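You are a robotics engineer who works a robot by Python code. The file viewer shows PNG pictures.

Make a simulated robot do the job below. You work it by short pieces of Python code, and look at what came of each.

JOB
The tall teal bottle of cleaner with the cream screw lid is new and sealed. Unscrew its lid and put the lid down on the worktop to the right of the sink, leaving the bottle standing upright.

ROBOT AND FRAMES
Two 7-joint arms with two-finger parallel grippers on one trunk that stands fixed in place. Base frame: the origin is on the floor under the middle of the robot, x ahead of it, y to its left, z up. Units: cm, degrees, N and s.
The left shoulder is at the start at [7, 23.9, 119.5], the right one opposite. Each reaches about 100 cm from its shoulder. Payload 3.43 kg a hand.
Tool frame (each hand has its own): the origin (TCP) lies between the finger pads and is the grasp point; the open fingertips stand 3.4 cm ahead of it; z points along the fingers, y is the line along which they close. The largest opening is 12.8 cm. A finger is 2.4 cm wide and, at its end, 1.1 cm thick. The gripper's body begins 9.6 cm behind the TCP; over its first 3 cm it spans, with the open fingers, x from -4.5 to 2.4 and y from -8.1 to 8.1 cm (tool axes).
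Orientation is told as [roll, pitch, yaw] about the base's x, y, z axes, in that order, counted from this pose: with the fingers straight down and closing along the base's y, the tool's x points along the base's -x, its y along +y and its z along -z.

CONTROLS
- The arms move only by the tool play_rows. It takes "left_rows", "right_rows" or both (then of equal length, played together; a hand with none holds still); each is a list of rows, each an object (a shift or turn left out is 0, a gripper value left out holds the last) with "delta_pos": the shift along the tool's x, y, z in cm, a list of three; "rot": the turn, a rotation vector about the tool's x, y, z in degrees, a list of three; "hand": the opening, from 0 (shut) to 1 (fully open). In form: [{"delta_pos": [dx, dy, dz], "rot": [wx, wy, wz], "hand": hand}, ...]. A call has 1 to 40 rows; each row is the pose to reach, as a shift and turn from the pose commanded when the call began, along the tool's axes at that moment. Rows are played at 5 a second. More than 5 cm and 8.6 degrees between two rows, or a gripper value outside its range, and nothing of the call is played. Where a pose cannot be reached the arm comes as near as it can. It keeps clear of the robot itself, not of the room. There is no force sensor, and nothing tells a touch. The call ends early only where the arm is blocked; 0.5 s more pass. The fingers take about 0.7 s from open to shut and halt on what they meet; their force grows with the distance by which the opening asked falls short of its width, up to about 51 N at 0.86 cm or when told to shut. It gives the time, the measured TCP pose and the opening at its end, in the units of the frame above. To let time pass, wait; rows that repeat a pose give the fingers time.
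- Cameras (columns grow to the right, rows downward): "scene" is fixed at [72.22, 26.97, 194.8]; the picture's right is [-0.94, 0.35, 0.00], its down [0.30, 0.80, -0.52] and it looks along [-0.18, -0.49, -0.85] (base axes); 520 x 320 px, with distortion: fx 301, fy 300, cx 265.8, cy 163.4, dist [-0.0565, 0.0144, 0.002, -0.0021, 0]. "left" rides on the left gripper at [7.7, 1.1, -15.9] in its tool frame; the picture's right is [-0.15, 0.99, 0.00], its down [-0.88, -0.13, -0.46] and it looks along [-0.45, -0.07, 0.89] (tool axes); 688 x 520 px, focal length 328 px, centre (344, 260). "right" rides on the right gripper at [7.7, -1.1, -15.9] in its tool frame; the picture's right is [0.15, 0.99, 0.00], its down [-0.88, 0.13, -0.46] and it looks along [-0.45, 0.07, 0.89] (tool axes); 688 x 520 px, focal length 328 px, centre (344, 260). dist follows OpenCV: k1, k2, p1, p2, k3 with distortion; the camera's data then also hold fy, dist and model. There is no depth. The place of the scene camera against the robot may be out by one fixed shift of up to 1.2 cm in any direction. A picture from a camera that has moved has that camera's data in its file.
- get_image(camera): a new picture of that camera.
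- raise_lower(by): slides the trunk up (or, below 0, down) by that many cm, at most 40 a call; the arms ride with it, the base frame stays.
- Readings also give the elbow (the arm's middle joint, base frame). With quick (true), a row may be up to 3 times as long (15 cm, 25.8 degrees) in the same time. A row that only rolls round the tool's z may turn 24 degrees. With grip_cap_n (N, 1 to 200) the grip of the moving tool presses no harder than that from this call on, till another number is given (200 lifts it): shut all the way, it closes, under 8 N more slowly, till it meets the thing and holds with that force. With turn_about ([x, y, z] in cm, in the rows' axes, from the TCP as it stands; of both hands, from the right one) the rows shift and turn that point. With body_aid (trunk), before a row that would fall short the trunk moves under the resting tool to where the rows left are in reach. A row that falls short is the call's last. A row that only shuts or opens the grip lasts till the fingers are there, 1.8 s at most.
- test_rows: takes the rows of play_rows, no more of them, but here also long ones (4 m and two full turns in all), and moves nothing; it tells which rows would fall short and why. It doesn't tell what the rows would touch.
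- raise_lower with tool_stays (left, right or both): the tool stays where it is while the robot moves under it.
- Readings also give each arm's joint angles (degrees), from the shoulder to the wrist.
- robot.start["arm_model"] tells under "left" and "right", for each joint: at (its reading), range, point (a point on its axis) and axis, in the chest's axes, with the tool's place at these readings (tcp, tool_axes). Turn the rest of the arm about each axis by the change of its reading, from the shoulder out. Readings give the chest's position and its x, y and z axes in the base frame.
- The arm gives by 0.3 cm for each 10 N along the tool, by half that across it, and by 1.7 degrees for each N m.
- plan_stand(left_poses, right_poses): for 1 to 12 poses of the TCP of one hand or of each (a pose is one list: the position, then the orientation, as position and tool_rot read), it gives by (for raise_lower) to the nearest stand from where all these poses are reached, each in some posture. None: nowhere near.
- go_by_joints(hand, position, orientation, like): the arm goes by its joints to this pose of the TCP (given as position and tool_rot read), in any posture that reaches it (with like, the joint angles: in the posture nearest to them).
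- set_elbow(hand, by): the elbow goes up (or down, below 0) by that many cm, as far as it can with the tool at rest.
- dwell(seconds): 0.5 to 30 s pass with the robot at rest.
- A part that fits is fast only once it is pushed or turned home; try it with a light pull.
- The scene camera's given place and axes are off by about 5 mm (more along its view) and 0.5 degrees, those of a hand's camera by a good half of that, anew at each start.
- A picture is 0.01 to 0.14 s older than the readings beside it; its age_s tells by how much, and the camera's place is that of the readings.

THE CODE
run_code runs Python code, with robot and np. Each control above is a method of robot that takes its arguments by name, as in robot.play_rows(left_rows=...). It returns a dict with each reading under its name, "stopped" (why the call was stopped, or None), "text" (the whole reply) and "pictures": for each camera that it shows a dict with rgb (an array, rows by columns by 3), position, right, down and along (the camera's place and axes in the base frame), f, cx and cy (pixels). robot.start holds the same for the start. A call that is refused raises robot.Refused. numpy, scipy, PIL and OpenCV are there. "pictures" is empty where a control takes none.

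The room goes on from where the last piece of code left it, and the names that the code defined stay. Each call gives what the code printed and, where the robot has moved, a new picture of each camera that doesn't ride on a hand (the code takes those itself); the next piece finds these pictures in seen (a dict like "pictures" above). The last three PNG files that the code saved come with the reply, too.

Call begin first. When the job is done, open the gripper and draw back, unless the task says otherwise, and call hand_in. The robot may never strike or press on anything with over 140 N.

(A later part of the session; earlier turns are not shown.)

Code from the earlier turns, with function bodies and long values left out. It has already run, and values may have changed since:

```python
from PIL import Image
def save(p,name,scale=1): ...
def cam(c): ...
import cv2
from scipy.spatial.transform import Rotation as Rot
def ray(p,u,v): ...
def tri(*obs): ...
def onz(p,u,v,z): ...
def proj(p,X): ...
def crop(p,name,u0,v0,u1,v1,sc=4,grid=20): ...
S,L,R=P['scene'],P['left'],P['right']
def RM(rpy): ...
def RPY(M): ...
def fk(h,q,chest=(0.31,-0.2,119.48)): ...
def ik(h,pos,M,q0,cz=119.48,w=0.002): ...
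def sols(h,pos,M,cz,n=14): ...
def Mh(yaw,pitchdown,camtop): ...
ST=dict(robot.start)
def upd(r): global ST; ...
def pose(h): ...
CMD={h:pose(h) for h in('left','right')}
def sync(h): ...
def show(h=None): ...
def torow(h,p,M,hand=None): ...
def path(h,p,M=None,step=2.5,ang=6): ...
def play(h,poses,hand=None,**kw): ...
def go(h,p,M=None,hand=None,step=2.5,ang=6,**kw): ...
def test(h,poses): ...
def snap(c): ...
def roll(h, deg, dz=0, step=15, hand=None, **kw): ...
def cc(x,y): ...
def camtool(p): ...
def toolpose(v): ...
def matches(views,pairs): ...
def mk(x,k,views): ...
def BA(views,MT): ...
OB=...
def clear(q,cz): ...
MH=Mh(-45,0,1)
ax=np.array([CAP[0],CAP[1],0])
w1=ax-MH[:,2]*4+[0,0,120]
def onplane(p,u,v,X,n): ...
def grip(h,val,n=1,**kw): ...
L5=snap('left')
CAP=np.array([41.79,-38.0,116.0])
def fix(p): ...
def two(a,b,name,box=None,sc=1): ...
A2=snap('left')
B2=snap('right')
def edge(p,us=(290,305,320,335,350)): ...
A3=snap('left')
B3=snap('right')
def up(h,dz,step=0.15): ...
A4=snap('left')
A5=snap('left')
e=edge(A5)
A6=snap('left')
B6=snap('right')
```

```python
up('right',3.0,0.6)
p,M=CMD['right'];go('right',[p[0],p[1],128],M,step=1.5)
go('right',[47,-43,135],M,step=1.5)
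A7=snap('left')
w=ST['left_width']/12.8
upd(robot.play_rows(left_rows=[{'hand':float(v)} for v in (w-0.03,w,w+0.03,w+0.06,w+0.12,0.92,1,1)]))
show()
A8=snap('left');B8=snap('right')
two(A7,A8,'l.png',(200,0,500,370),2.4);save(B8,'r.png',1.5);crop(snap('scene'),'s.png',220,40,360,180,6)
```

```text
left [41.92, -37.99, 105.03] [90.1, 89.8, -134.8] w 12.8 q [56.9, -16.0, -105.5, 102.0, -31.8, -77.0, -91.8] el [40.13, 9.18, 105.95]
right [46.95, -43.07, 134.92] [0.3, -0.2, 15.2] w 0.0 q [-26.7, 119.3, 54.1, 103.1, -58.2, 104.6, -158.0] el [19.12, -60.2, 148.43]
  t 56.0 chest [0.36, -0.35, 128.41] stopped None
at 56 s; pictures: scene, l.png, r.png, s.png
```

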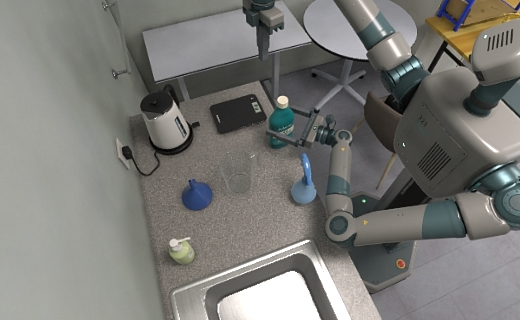

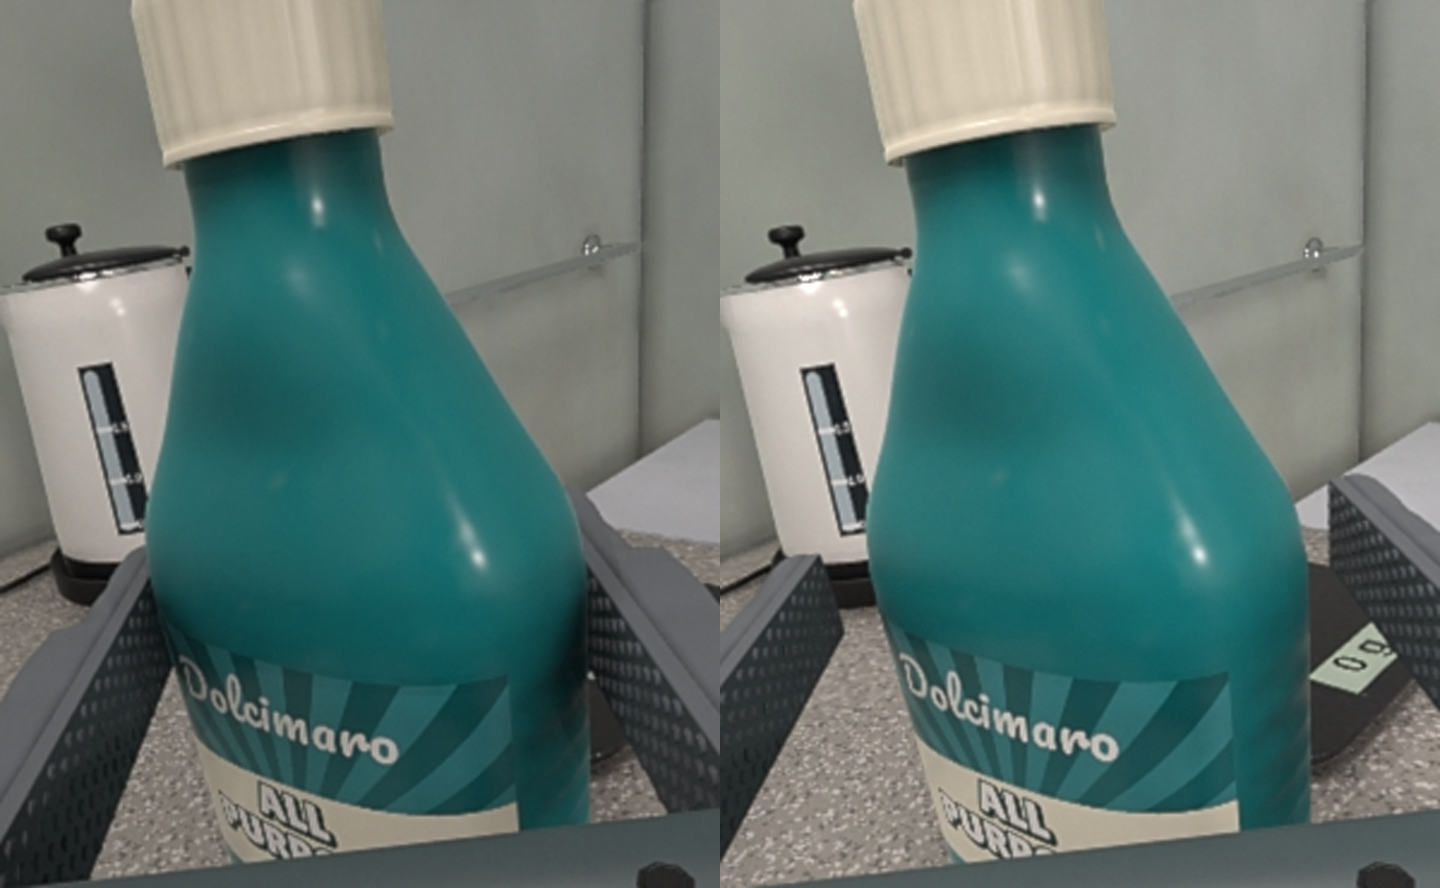

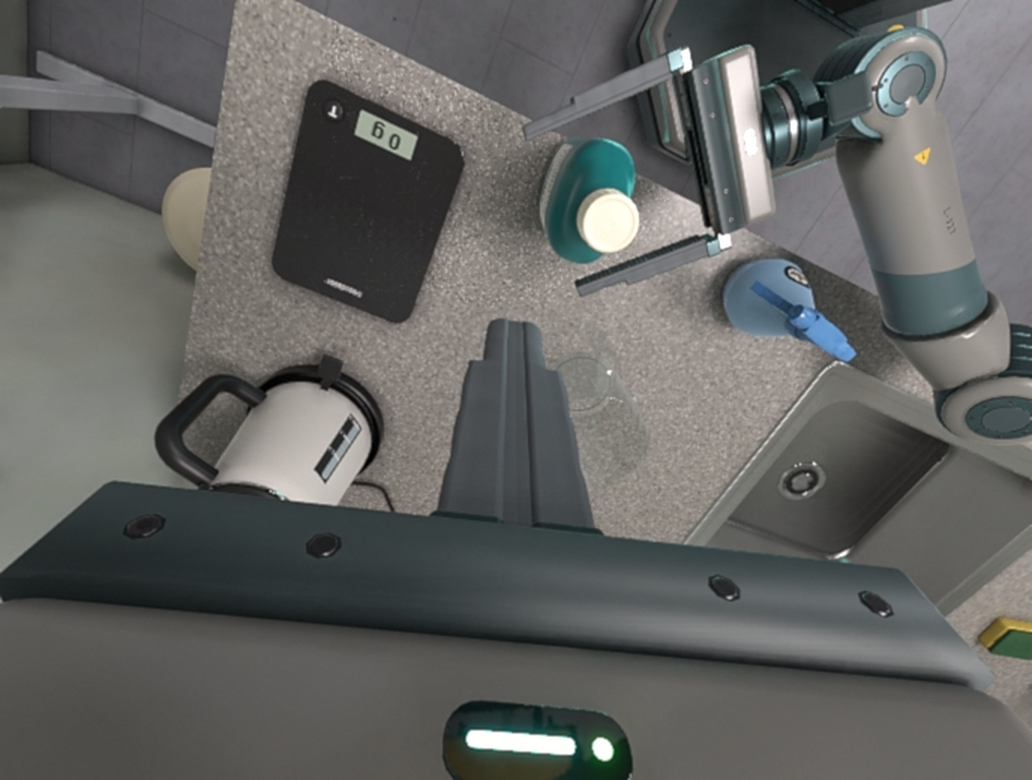

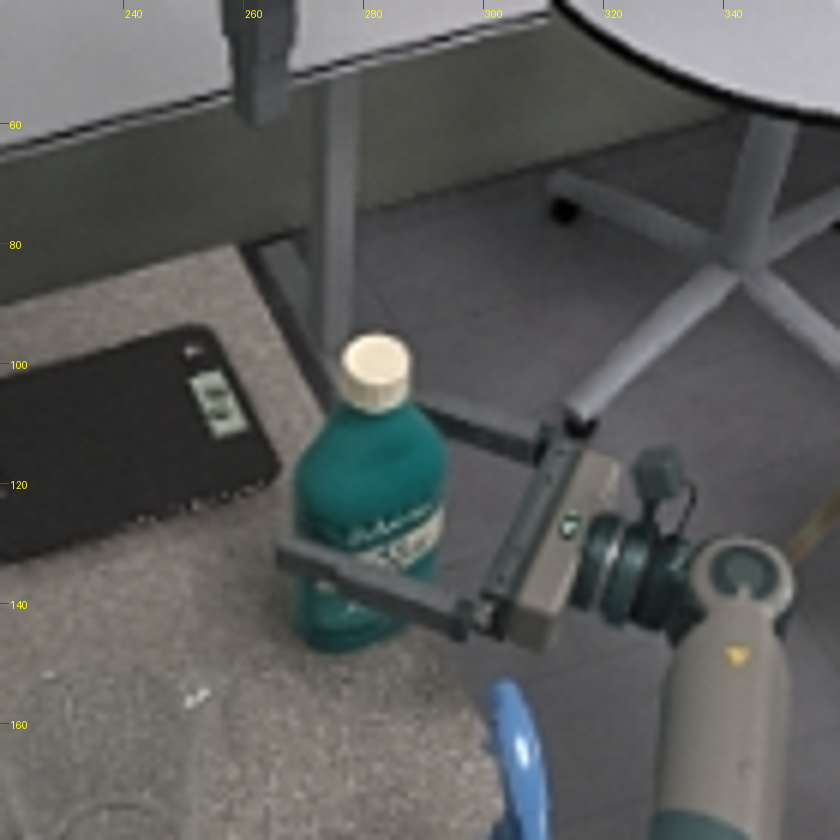

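```python
for nm,a in (('closed',L5),('310deg',A3),('now held',A7),('now free',A8)): print(nm,edge(a))
grip('left',0.76,2);grip('left',0,3,grip_cap_n=12);grip('left',0,3,grip_cap_n=35)
go('right',[CAP[0],CAP[1],128],None,hand=0.5,step=1.5)
roll('right',-240)
go('right',[CAP[0],CAP[1],121.3],None,step=1.2);show()
A9=snap('left');print(edge(A9));R8=snap('right');print(proj(fix(R8),CAP+[0,0,.3]));crop(R8,'c.png',260,170,420,310,6,10);crop(A9,'l.png',230,0,400,110,7,10)
```

```text
closed [74, 71, 68, 66, 64]
310deg [64, 61, 58, 56, 54]
now held [64, 61, 58, 56, 54]
now free [62, 59, 56, 54, 52]
left [41.9, -37.97, 105.07] [-28.3, 89.8, 106.9] w 9.19 q [57.0, -16.1, -105.3, 102.1, -31.4, -77.2, -92.2] el [40.37, 8.85, 105.7]
right [41.84, -37.92, 121.28] [-0.3, 0.2, 135.0] w 6.36 q [-9.5, 131.6, 13.6, 127.5, -55.4, 66.8, 83.9] el [14.85, -55.56, 156.29]
  t 67.1 chest [0.4, -0.29, 128.45] stopped None
[65, 62, 59, 57, 55]
[[338.72909783 217.66320863]]
at 67 s; pictures: scene, c.png, l.png
```

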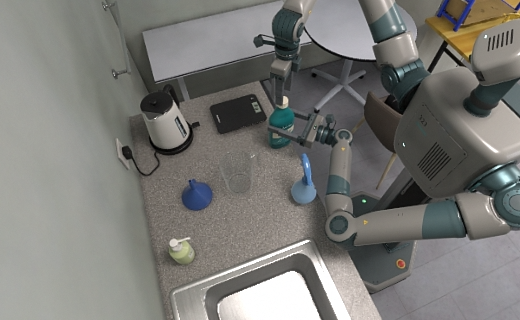

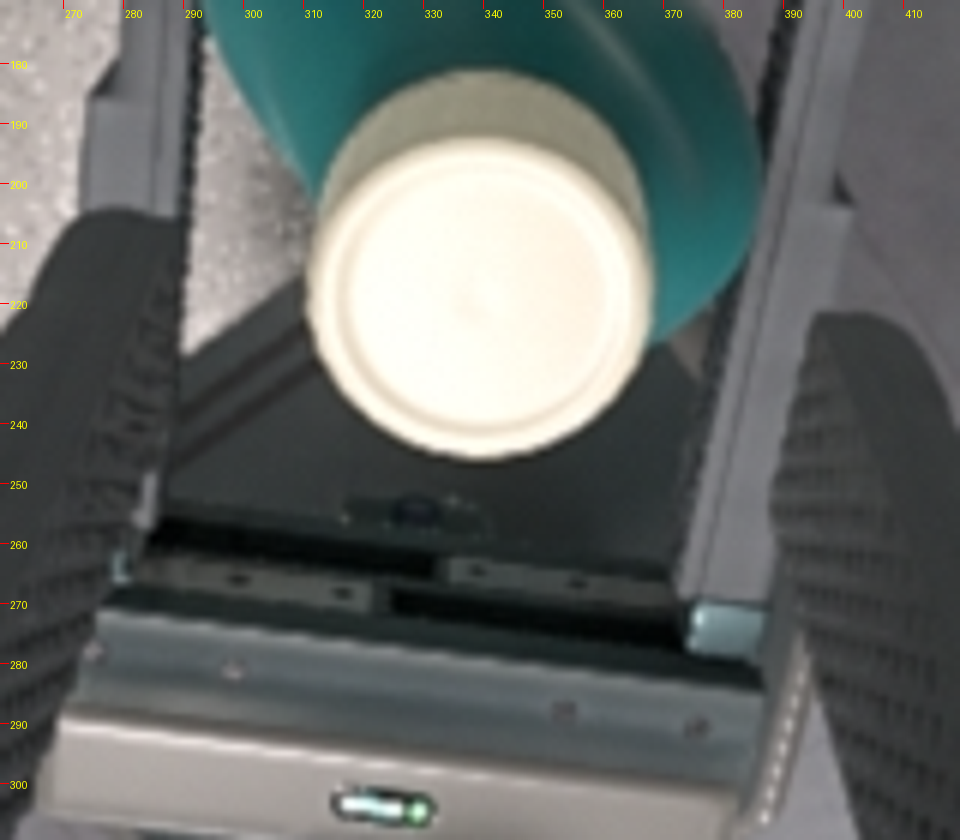

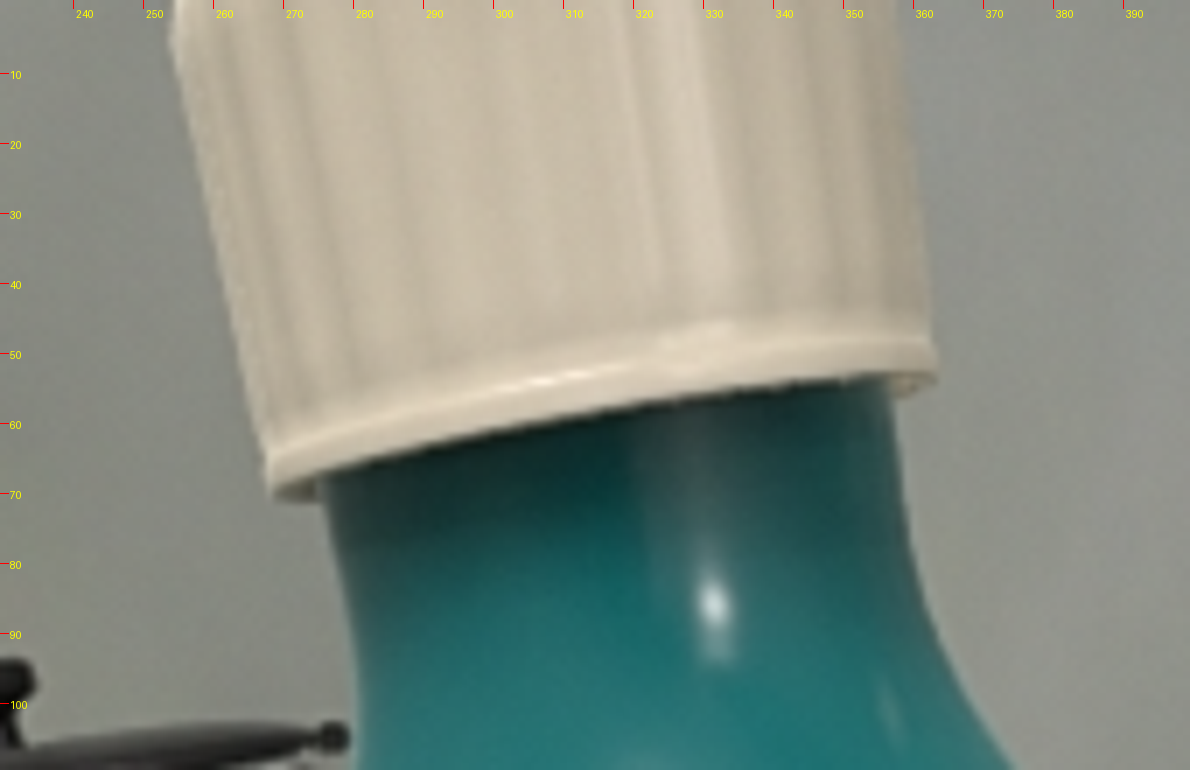

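```python
go('right',[CAP[0],CAP[1],117.55],None,step=0.8)
roll('right',-72);show('right')
grip('right',0,3);show('right')
C0=snap('left');D0=snap('right');print(edge(C0))
CS=[];DS=[]
for k in range(3):
    roll('right',101,dz=0.10,step=8);show('right')
    CS.append(snap('left'));DS.append(snap('right'));print(edge(CS[-1]))
def many(ps,name,box,sc):
    Image.fromarray(np.hstack([cv2.resize(x['rgb'][box[1]:box[3],box[0]:box[2]],None,fx=sc,fy=sc,interpolation=cv2.INTER_CUBIC) for x in ps])).save(name)
many([C0]+CS,'l.png',(230,0,410,200),2);many([D0]+DS,'r.png',(270,160,410,300),2.6)
```

```text
right [41.77, -37.84, 117.58] [-0.2, -0.2, 63.0] w 6.36 q [-11.5, 138.5, 5.0, 129.9, -55.0, 54.2, 152.8] el [16.51, -52.15, 159.34]
  t 70.0 chest [0.47, -0.26, 128.46] stopped None
right [41.81, -37.89, 117.6] [-0.2, -0.3, 63.0] w 3.83 q [-11.4, 138.4, 4.9, 129.9, -54.9, 54.2, 152.8] el [16.84, -52.0, 159.6]
  t 70.9 chest [0.49, -0.28, 128.46] stopped None
[65, 63, 60, 58, 55]
right [41.93, -37.89, 117.8] [-0.3, 0.0, 162.2] w 3.8 q [-17.0, 122.9, 21.6, 129.7, -64.1, 71.4, 64.4] el [16.84, -59.44, 150.82]
  t 74.1 chest [0.37, -0.47, 128.5] stopped None
[64, 61, 58, 56, 54]
right [41.8, -37.97, 117.69] [-0.1, 0.4, -97.2] w 3.84 q [-24.7, 115.9, 34.7, 129.6, -67.2, 80.6, -32.0] el [18.26, -61.42, 145.8]
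  t 77.6 chest [0.36, -0.52, 128.09] stopped None
[64, 60, 58, 55, 54]
right [41.74, -38.05, 117.91] [0.1, -0.7, 6.2] w 3.8 q [-31.6, 112.1, 44.8, 129.9, -69.1, 85.9, -133.0] el [18.52, -62.62, 142.9]
  t 81.8 chest [0.35, -0.48, 128.14] stopped None
[58, 55, 52, 50, 49]
at 82 s; pictures: scene, l.png, r.png
```

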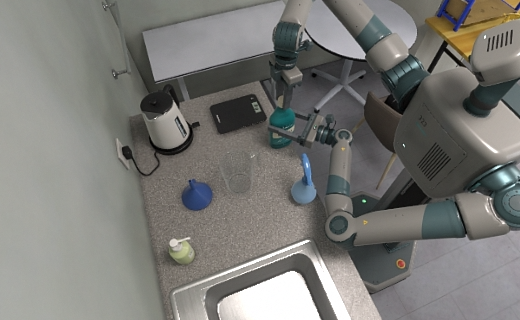

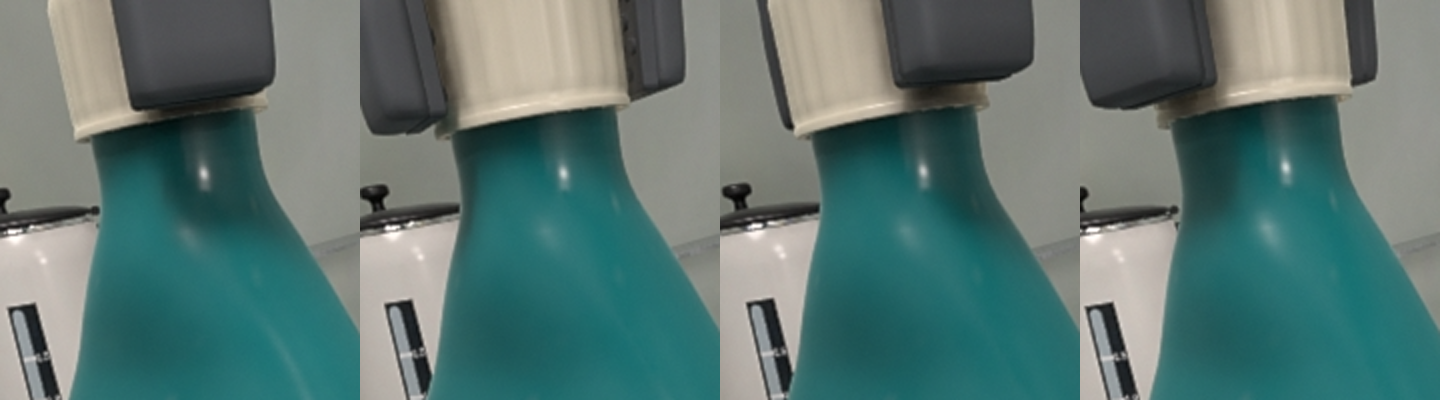

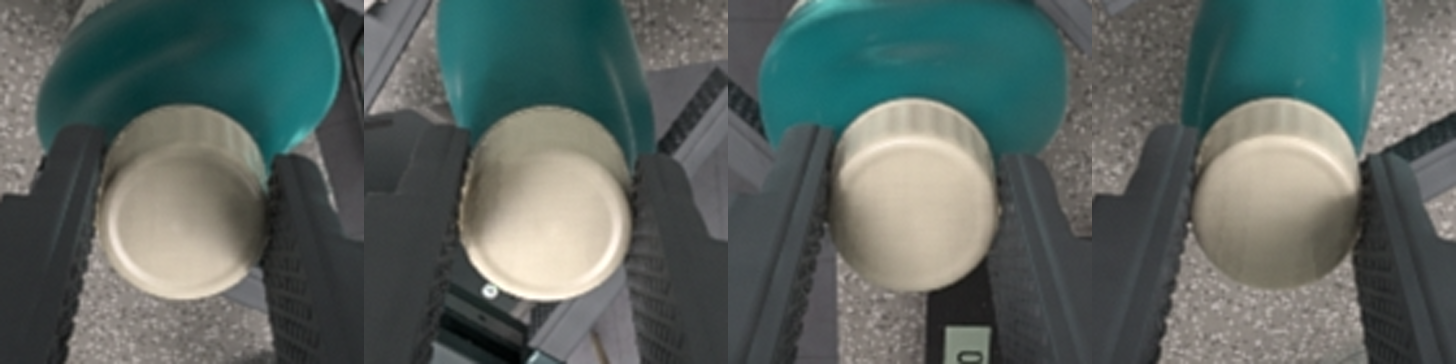

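```python
def lag(h='right'):
    p,M=pose(h);pc,Mc=CMD[h]
    print('  dpos',(p-pc).round(2),'drot',np.degrees(Rot.from_matrix(M@Mc.T).as_rotvec()).round(2),'w',ST[h+'_width'],'| left w',ST['left_width'],ST['left_position'])
lag()
for k in range(2):
    roll('right',12,dz=0.012,step=4);lag()
E=[snap('left')];F=[snap('right')]
for k in range(3):
    up('right',0.5,0.25);lag();E.append(snap('left'));F.append(snap('right'))
many(E,'l.png',(230,0,410,200),2);many(F,'r.png',(270,160,410,300),2.6)
```

```text
dpos [-0.05 -0.05  0.06] drot [ 0.17 -0.69  0.2 ] w 3.8 | left w 8.99 [41.87, -38.03, 105.02]
  dpos [ 0.09 -0.01 -0.02] drot [ 0.38 -0.51  0.3 ] w 3.8 | left w 8.99 [41.83, -38.09, 105.07]
  dpos [-0.05  0.02  0.2 ] drot [ 0.37 -0.25 -0.1 ] w 3.8 | left w 8.99 [41.83, -38.07, 105.06]
  dpos [-0.01  0.01  0.05] drot [ 0.32 -0.16 -0.1 ] w 3.8 | left w 8.99 [41.85, -38.04, 105.06]
  dpos [ 0.1   0.11 -0.01] drot [ 0.41 -0.11 -0.1 ] w 3.8 | left w 8.99 [41.85, -38.04, 105.06]
  dpos [-0.08  0.09  0.05] drot [ 0.37 -0.25  0.  ] w 3.8 | left w 8.99 [41.84, -38.06, 105.06]
at 86 s; pictures: scene, l.png, r.png
```

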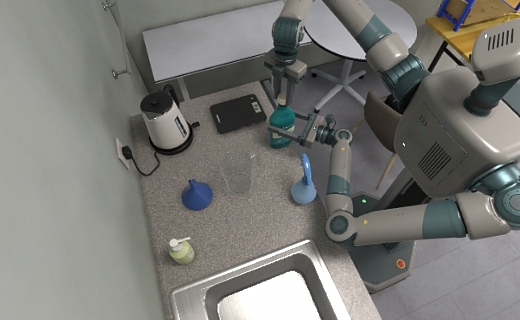

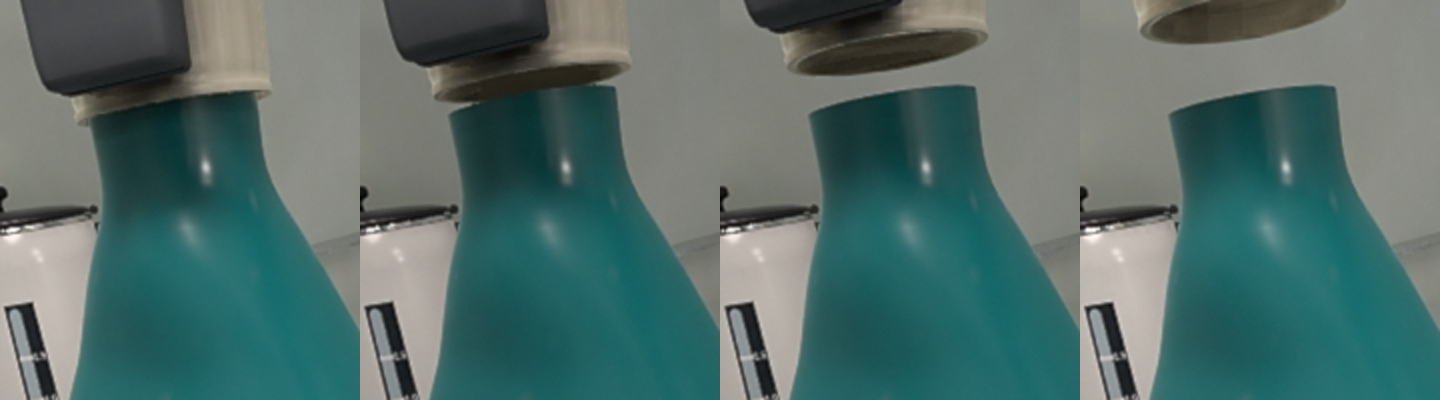

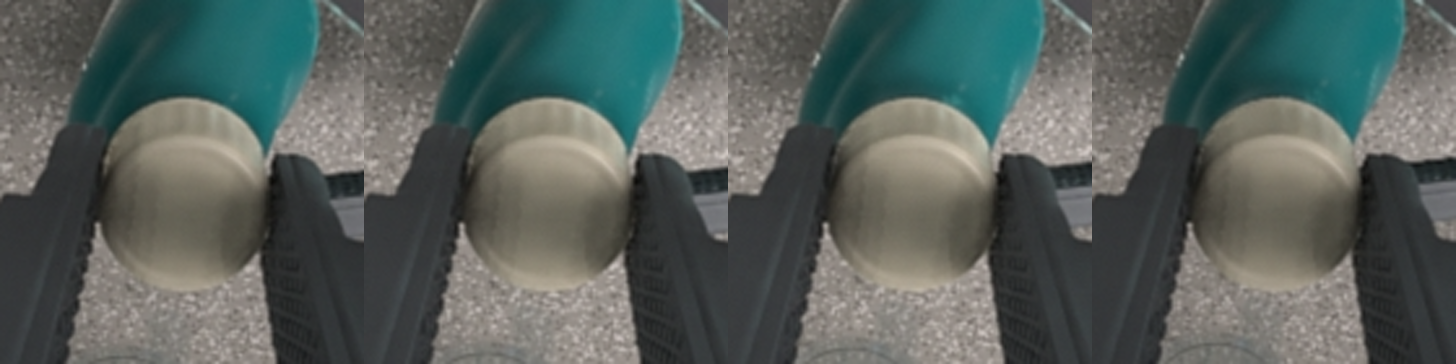

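```python
F=[]
for k in range(10):
    up('right',0.5,0.25);lag()
    F.append(snap('right'))
    if (pose('right')[0]-CMD['right'][0])[2]<-0.22 or ST['right_width']<3.7: print('pull seen');break
many(F[::-1][::3][::-1],'r.png',(270,160,410,300),2.6);save(snap('left'),'l.png',1.5);crop(snap('scene'),'s.png',220,40,360,180,6)
```

```text
dpos [-0.13 -0.1   0.11] drot [ 0.29 -0.3  -0.1 ] w 3.8 | left w 8.99 [41.91, -37.83, 105.04]
  dpos [-0.11 -0.04 -0.02] drot [ 0.29 -0.3  -0.1 ] w 3.8 | left w 8.99 [41.91, -37.83, 105.04]
  dpos [-0.02  0.17  0.19] drot [ 0.24 -0.21 -0.1 ] w 3.8 | left w 8.99 [41.92, -37.84, 105.04]
  dpos [-0.04 -0.09 -0.  ] drot [ 0.24 -0.21 -0.1 ] w 3.8 | left w 8.99 [41.92, -37.84, 105.04]
  dpos [ 0.05 -0.04  0.06] drot [ 0.29 -0.3  -0.1 ] w 3.8 | left w 8.99 [41.91, -37.84, 105.04]
  dpos [ 0.09 -0.11  0.02] drot [ 0.29 -0.3  -0.1 ] w 3.8 | left w 8.99 [41.91, -37.84, 105.04]
  dpos [ 0.04 -0.09 -0.07] drot [ 0.24 -0.21 -0.1 ] w 3.8 | left w 8.99 [41.92, -37.83, 105.04]
  dpos [0.03 0.06 0.06] drot [ 0.24 -0.21 -0.1 ] w 3.8 | left w 8.99 [41.92, -37.83, 105.04]
  dpos [ 0.03 -0.07 -0.08] drot [ 0.29 -0.3  -0.1 ] w 3.8 | left w 8.99 [41.91, -37.84, 105.04]
  dpos [-0.06 -0.01  0.07] drot [ 0.29 -0.3  -0.1 ] w 3.8 | left w 8.99 [41.92, -37.83, 105.04]
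at 95 s; pictures: scene, r.png, l.png, s.png
```

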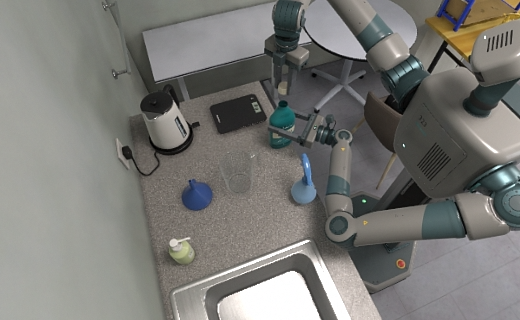

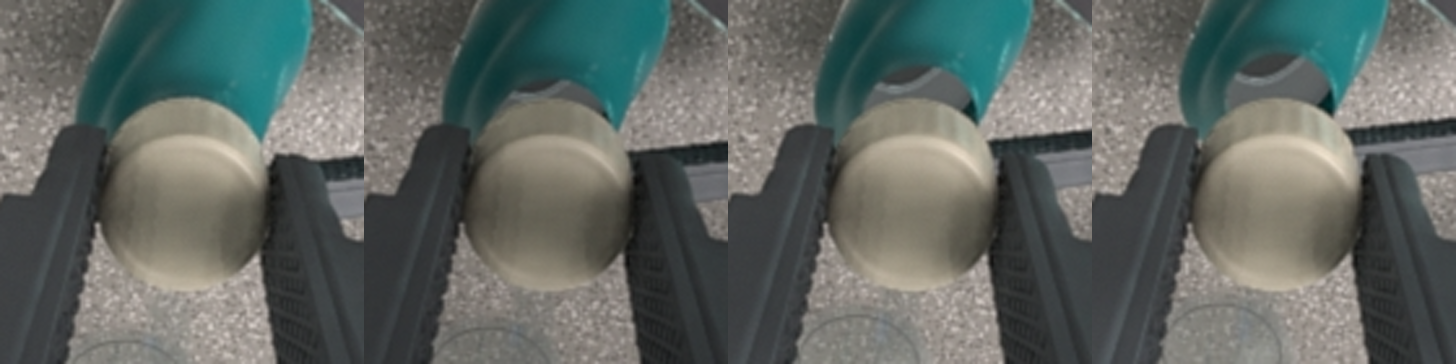

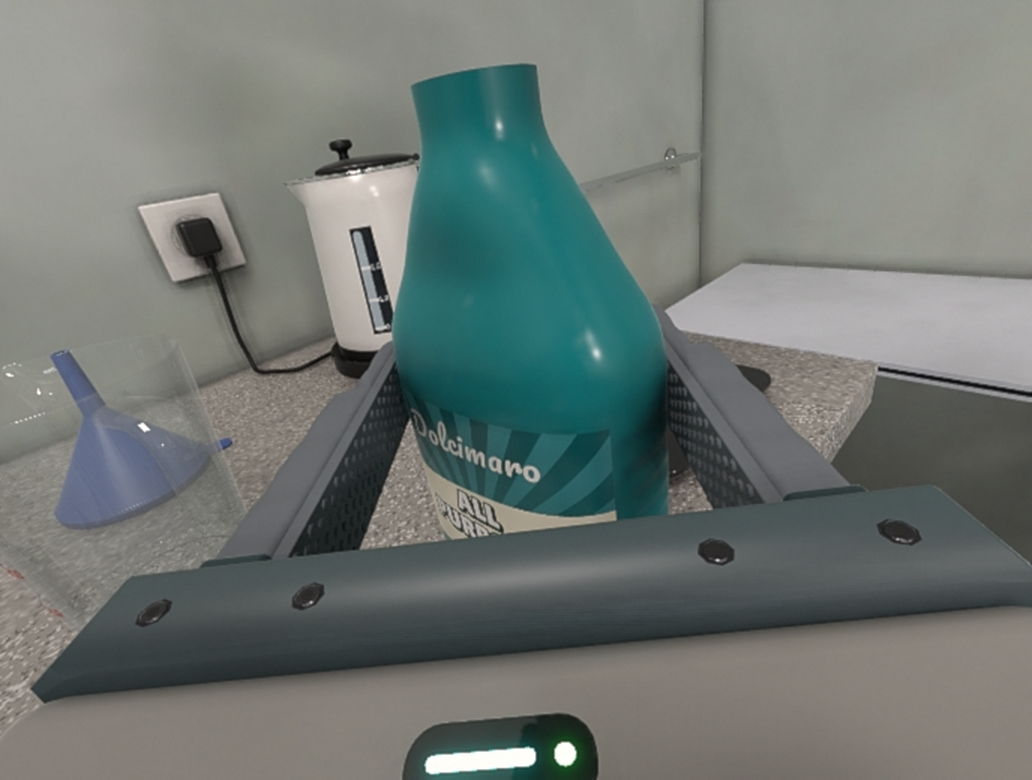

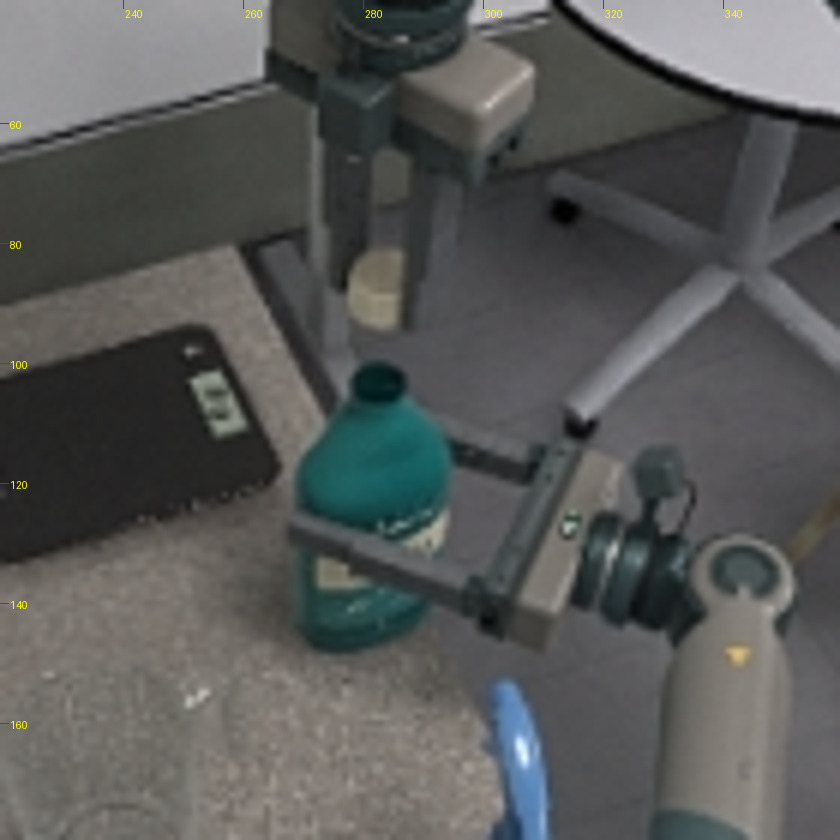

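```python
roll('right',-60,step=10)
go('right',[45,-40,128],None,step=1.2);go('right',[50,-43,134],None,step=1.5);lag()
if ST['right_width']>3.5:
    A7=snap('left')
    w=ST['left_width']/12.8
    upd(robot.play_rows(left_rows=[{'hand':float(v)} for v in (w-0.03,w,w+0.03,w+0.06,w+0.12,0.92,1,1)]))
    show()
    A8=snap('left');two(A7,A8,'l.png',(200,0,500,370),2.4)
B8=snap('right');save(B8,'r.png',1.5)
```

```text
dpos [-0.13 -0.1   0.06] drot [ 0.25 -0.37  0.4 ] w 3.8 | left w 8.99 [41.92, -37.84, 105.04]
left [41.9, -37.82, 105.12] [-156.8, 89.9, -21.5] w 12.82 q [56.9, -16.0, -105.4, 102.2, -31.9, -77.1, -92.0] el [40.28, 9.14, 105.85]
right [49.86, -43.12, 134.05] [0.4, -0.1, -29.6] w 3.8 q [-25.5, 123.7, 46.4, 99.7, -57.5, 98.7, -117.6] el [20.11, -58.08, 150.77]
  t 102.4 chest [0.37, -0.32, 128.47] stopped None
at 102 s; pictures: scene, l.png, r.png
```

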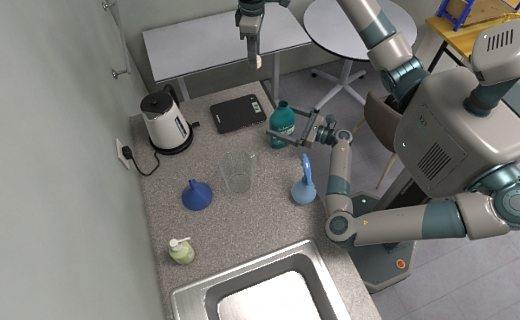

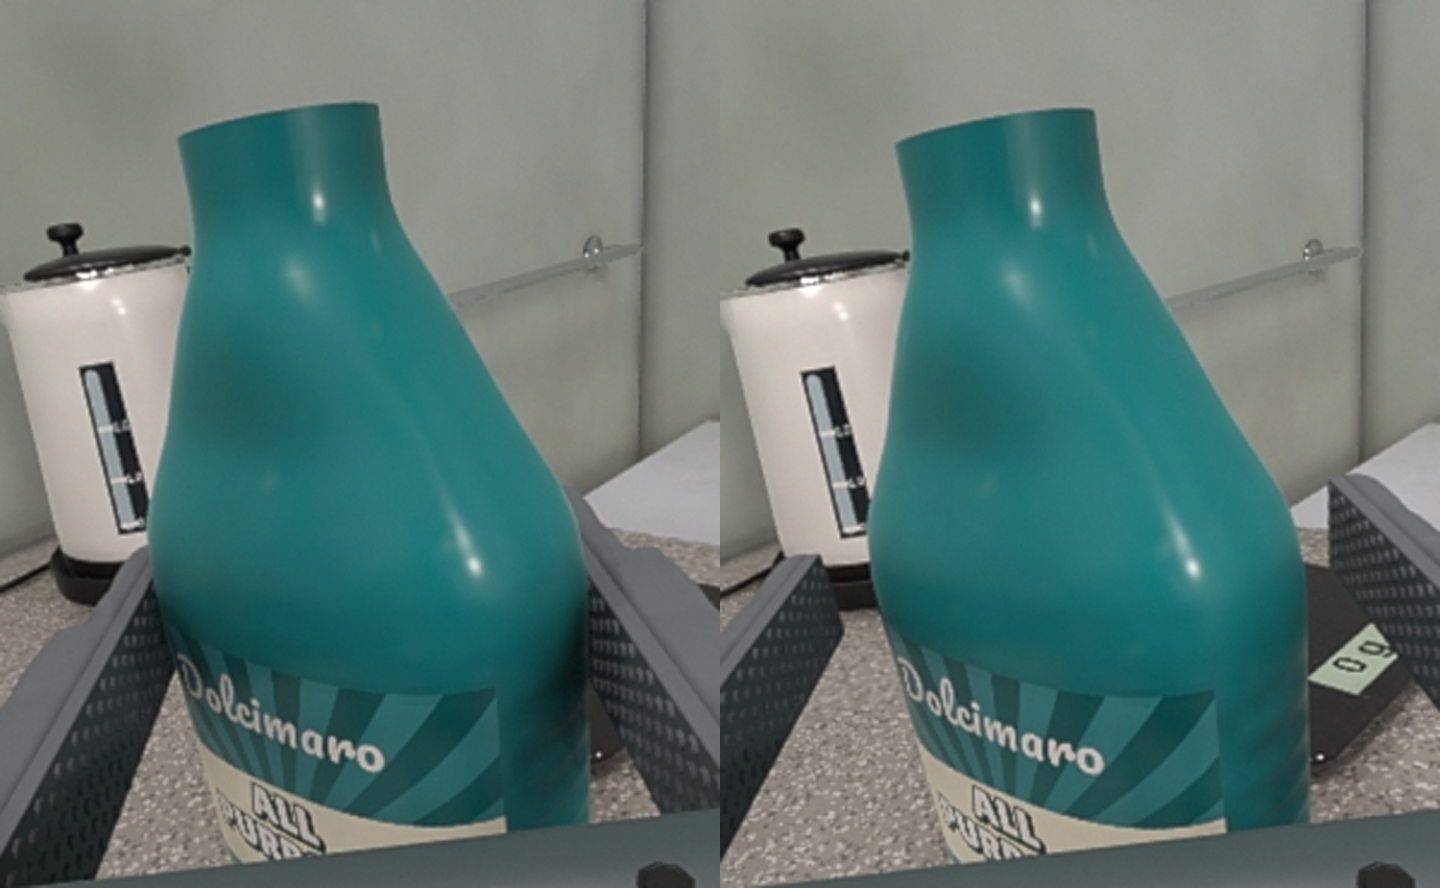

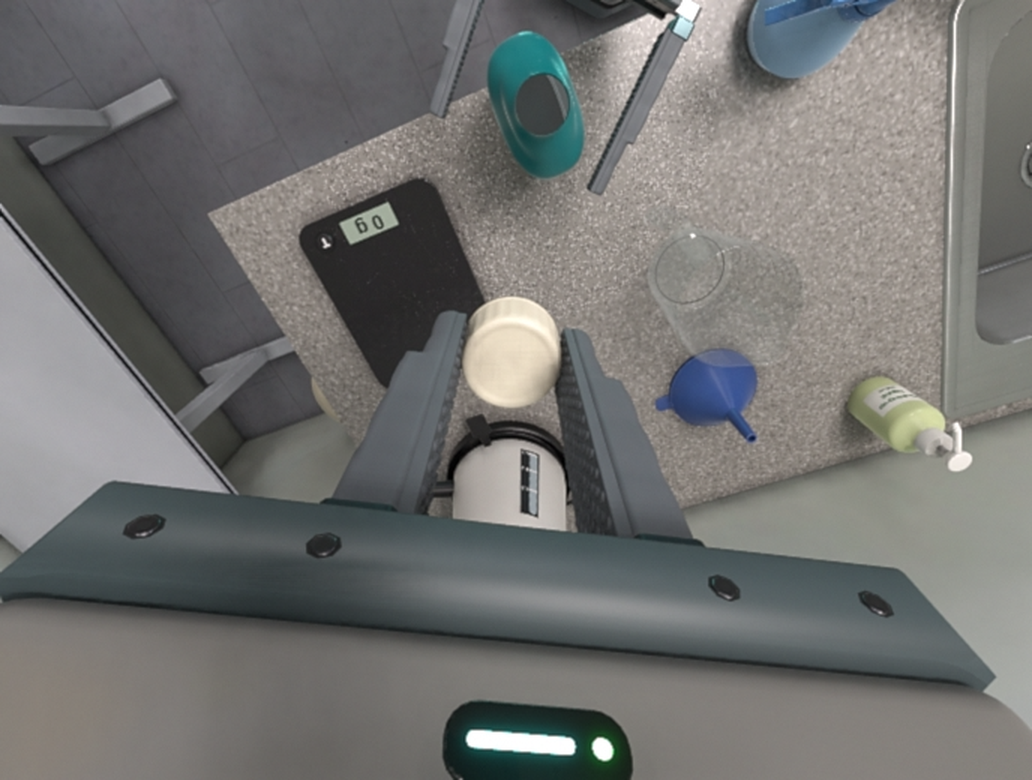

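```python
for p in (ax-MH[:,2]*1.0+[0,0,108],ax-MH[:,2]*2.5+[0,0,112],w1):
    go('left',p,MH,step=1.0);print(ST['left_position'],ST['left_elbow'],round(clear(np.array(ST['left_joint angles']),ST['chest position'][2])[0],1))
go('left',[40,-28,126],Mh(-58,0,1),step=1.5,ang=3);show('left')
Mw=Mh(-55,10,1)
test('left',[(np.array([48,-10,128.]),Mh(-55,5,1)),(np.array([50,18,122.]),Mw)])
```

```text
[41.24, -37.18, 107.96] [41.05, 9.07, 107.04] 3.7
[40.19, -36.01, 111.86] [42.17, 8.68, 108.7] 3.7
[39.04, -35.13, 119.94] [43.09, 7.28, 112.3] 5.6
left [40.08, -27.96, 125.96] [-59.8, 89.8, 62.1] w 12.82 q [73.7, -4.5, -83.4, 132.9, -3.3, -77.8, -107.4] el [47.88, 17.39, 116.92]
  t 109.5 chest [0.4, -0.29, 128.37] stopped None
left hand would fall short: row 2 (row 2: joint 4 at its end (1 is at the shoulder); short by 28.8 cm and 5.0 degrees; another posture of the arm reaches the last pose; with body_aid the robot looks for a place from which the rows are in reach)
at 109 s; pictures: scene
```

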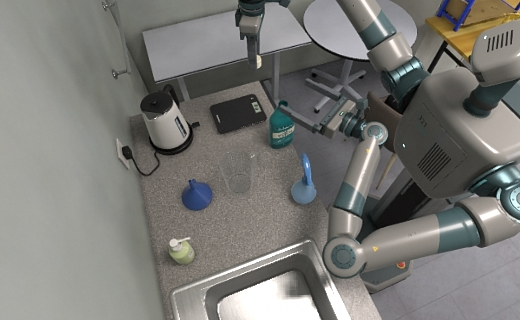

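```python
print('tap base',onz(R,992/1.5,640/1.5,92.5))
wp=[(np.array([50,-12,130.]),Mh(-65,5,1)),(np.array([53,14,130.]),Mh(-78,25,1))]
r=test('left',wp)
if 'every row' in r['text']:
    for p,M in wp: go('left',p,M,step=2,ang=4)
show();save(snap('left'),'l.png',1.5)
```

```text
tap base [90.32 46.57 92.5 ]
every row is in reach
left [52.98, 14.18, 130.21] [0.4, 65.2, 102.3] w 12.82 q [147.4, 52.4, -146.7, 120.7, 8.9, 28.9, -85.7] el [23.88, 56.94, 149.96]
right [49.78, -42.91, 134.04] [0.4, -0.3, -29.6] w 3.8 q [-25.4, 123.5, 46.3, 99.5, -57.6, 98.8, -117.9] el [19.78, -58.53, 150.37]
  t 116.0 chest [0.4, 0.05, 128.51] stopped None
at 116 s; pictures: scene, l.png
```

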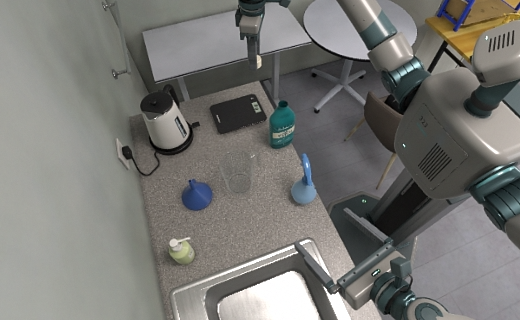

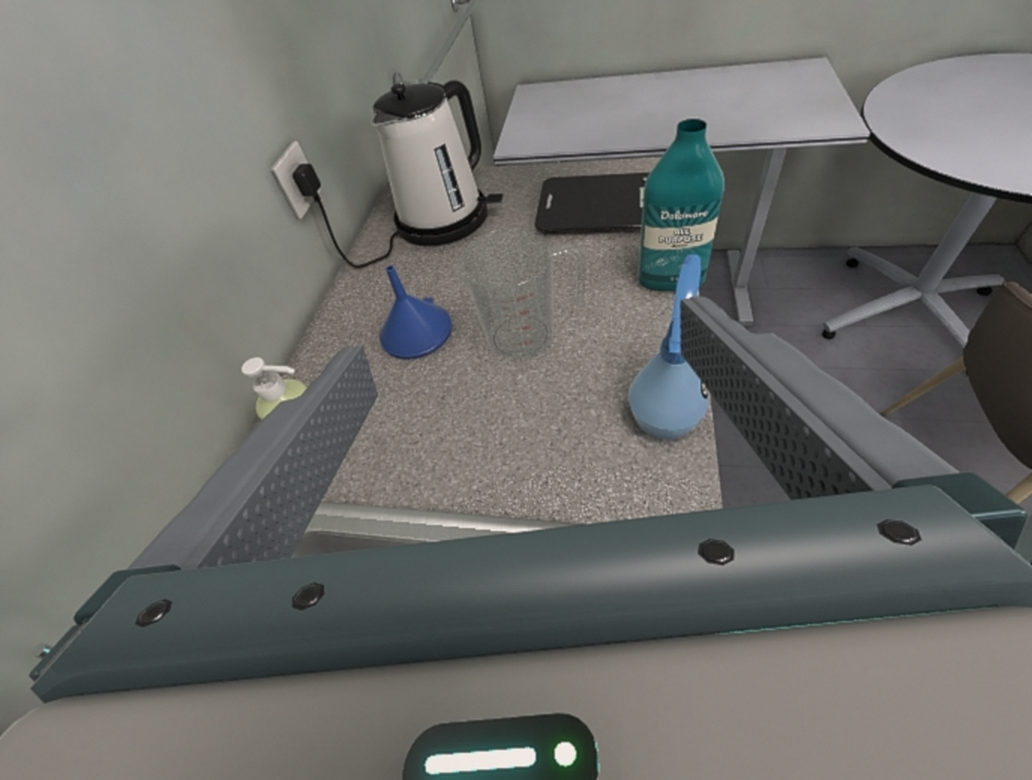

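```python
LW=snap('left')
print('jug base',onz(LW,520/1.5,340/1.5,91.6),onz(fix(B8),690/1.5,268/1.5,91.6),'jug rim near',tri((LW,505/1.5,287/1.5),(S,237,172)))
print('sink rim',onz(LW,450/1.5,510/1.5,91.4))
PL=np.array([59.,-8.])
Mpl=RM([0,0,-30])
go('right',[55,-25,130],Mpl,step=2);go('right',[PL[0],PL[1],122],Mpl,step=2);show('right')
OB2=OB+[(np.array([41.8,-38,z]),r) for z,r in ((113,2.2),(109,4),(105,5))]+[(np.array([63,-26,101.]),8.5)]
def clearR(q,cz):
    p,M,pts=fk('right',q,(0.31,-.2,cz))
    S_=[(pts[3]*(1-t)+pts[5]*t,5.0) for t in np.linspace(0,1,15)]+[(pts[3],7.0)]+[(p-M[:,2]*d,5.0) for d in (12,16,20,24)]+[(p-M[:,2]*11+M[:,1]*s,3.0) for s in(-6,6)]+[(p-M[:,2]*16+M[:,0]*7.7,3.0)]
    return round(min(np.linalg.norm(a-b)-ra-rb for a,ra in S_ for b,rb in OB2),1), pts[3].round(0)
q=np.array(ST['right_joint angles'])
for z in (115,108,101,95):
    q,e=ik('right',np.array([*PL,z]),Mpl,q,ST['chest position'][2]);print(z,round(e,2),q.round(0),clearR(q,ST['chest position'][2]))
test('right',[(np.array([*PL,95.]),Mpl)])
G0=snap('right');save(G0,'r.png',1.5)
```

```text
jug base [ 63.08 -24.08  91.6 ] [ 63.16 -25.74  91.6 ] jug rim near (array([ 63.82, -26.52, 100.26]), [0.79, 0.79])
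sink rim [67.57  2.91 91.4 ]
pos err 8.21
right [57.2, -15.17, 125.58] [0.4, -0.3, -29.7] w 3.8 q [-66.0, 146.4, 88.3, 100.6, -68.6, 97.3, -82.3] el [41.13, -45.03, 143.64]
  t 121.1 chest [0.6, 0.05, 128.46] stopped None
115 6.9 [-64. 145.  71. 110. -72.  72. -80.] (np.float64(14.0), array([ 41., -46., 144.]))
108 8.15 [-64. 145.  62. 113. -75.  62. -80.] (np.float64(9.3), array([ 41., -46., 143.]))
101 10.31 [-64. 145.  53. 115. -80.  52. -79.] (np.float64(6.2), array([ 41., -46., 143.]))
95 12.86 [-64. 145.  46. 117. -84.  44. -78.] (np.float64(3.1), array([ 41., -47., 143.]))
right hand would fall short: row 1 (row 1: joint 1, 2 at its end (1 is at the shoulder); short by 12.4 cm and 0.0 degrees; another posture of the arm reaches the last pose; with body_aid the robot looks for a place from which the rows are in reach)
at 121 s; pictures: scene, r.png
```

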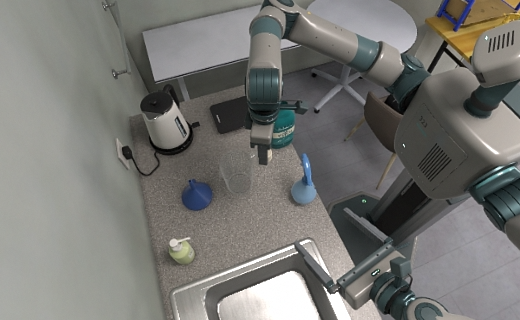

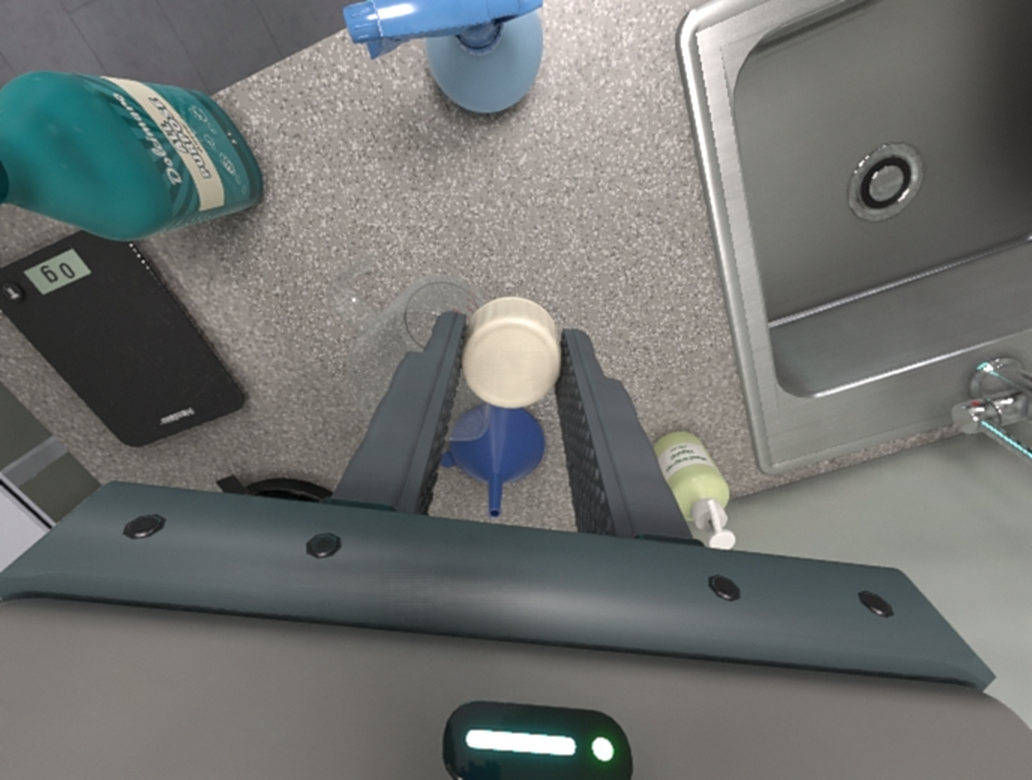

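```python
sync('right');p,M=CMD['right']
go('right',[55,-24,135],M,step=1.5);show('right');sync('right')
cz=ST['chest position'][2]
for q0 in ([115,25,-90,100,-65,95,-80],[130,30,-110,100,-65,95,-80],[100,20,-75,100,-65,95,-80]):
    q=np.array(q0,float);print('--')
    for P_ in ([57,-14,134],[*PL,122],[*PL,108],[*PL,95]):
        q,e=ik('right',np.array(P_,float),Mpl,q,cz);print(P_[2],round(e,2),q.round(0),clearR(q,cz))
```

```text
right [55.08, -24.26, 135.02] [0.4, -0.2, -29.6] w 3.8 q [-47.0, 139.5, 74.0, 96.5, -57.1, 99.0, -96.3] el [32.96, -49.47, 151.34]
  t 123.3 chest [0.37, -0.0, 128.45] stopped None
--
134 0.0 [120.  29. -90.  91. -63. 104. -85.] (np.float64(26.1), array([ 41., -42., 148.]))
122 0.0 [111.  24. -94.  95. -71.  93. -80.] (np.float64(20.6), array([ 45., -39., 143.]))
108 0.0 [ 100.   25. -100.  100.  -82.   83.  -76.] (np.float64(11.2), array([ 47., -39., 135.]))
95 0.0 [  90.   24. -105.   99.  -92.   75.  -75.] (np.float64(3.9), array([ 47., -38., 128.]))
--
134 0.0 [ 128.   29. -103.   91.  -56.   96.  -90.] (np.float64(30.5), array([ 38., -42., 152.]))
122 0.0 [ 119.   23. -106.   95.  -64.   84.  -83.] (np.float64(22.0), array([ 43., -38., 148.]))
108 0.0 [ 109.   23. -112.  100.  -75.   73.  -78.] (np.float64(11.2), array([ 46., -38., 141.]))
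95 0.0 [  98.   21. -118.   99.  -85.   64.  -75.] (np.float64(3.9), array([ 48., -36., 133.]))
--
134 0.0 [112.  29. -78.  91. -68. 111. -82.] (np.float64(22.2), array([ 43., -42., 144.]))
122 0.0 [103.  24. -82.  95. -77. 102. -77.] (np.float64(16.3), array([ 46., -38., 138.]))
108 0.0 [ 92.  26. -88. 100. -88.  92. -75.] (np.float64(8.8), array([ 47., -40., 130.]))
95 0.0 [ 82.  25. -94.  99. -98.  84. -76.] (np.float64(1.8), array([ 47., -39., 123.]))
at 123 s; pictures: scene
```

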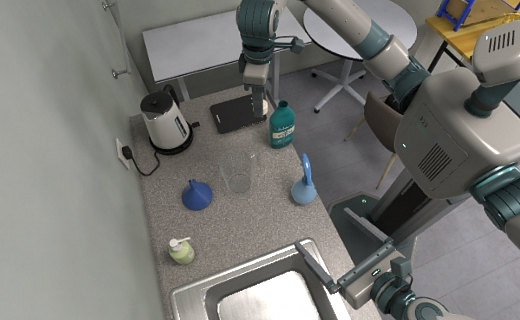

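```python
tp=np.array([56,-22,136.])
q,e=ik('right',tp,Mpl,np.array([128,32,-103,91,-56,96,-90.]),cz);print(q.round(0),e)
try:
    upd(robot.go_by_joints(hand='right',position=tp.tolist(),orientation=RPY(Mpl),like=q.round(1).tolist()));CMD['right']=(tp,Mpl)
except robot.Refused as ex: print('refused',ex)
show();save(snap('right'),'r.png',1.5)
```

```text
[ 131.   37. -103.   92.  -57.  101.  -95.] 6.645430776903274e-05
refused it found no way there; nothing moved
left [52.94, 14.15, 130.22] [0.3, 65.2, 102.3] w 12.82 q [147.4, 52.4, -146.7, 120.9, 9.0, 28.8, -85.7] el [24.18, 57.0, 150.49]
right [55.08, -24.26, 135.02] [0.4, -0.2, -29.6] w 3.8 q [-47.0, 139.5, 74.0, 96.5, -57.1, 99.0, -96.3] el [32.96, -49.47, 151.34]
  t 123.3 chest [0.37, -0.0, 128.45] stopped None
at 123 s; pictures: scene, r.png
```

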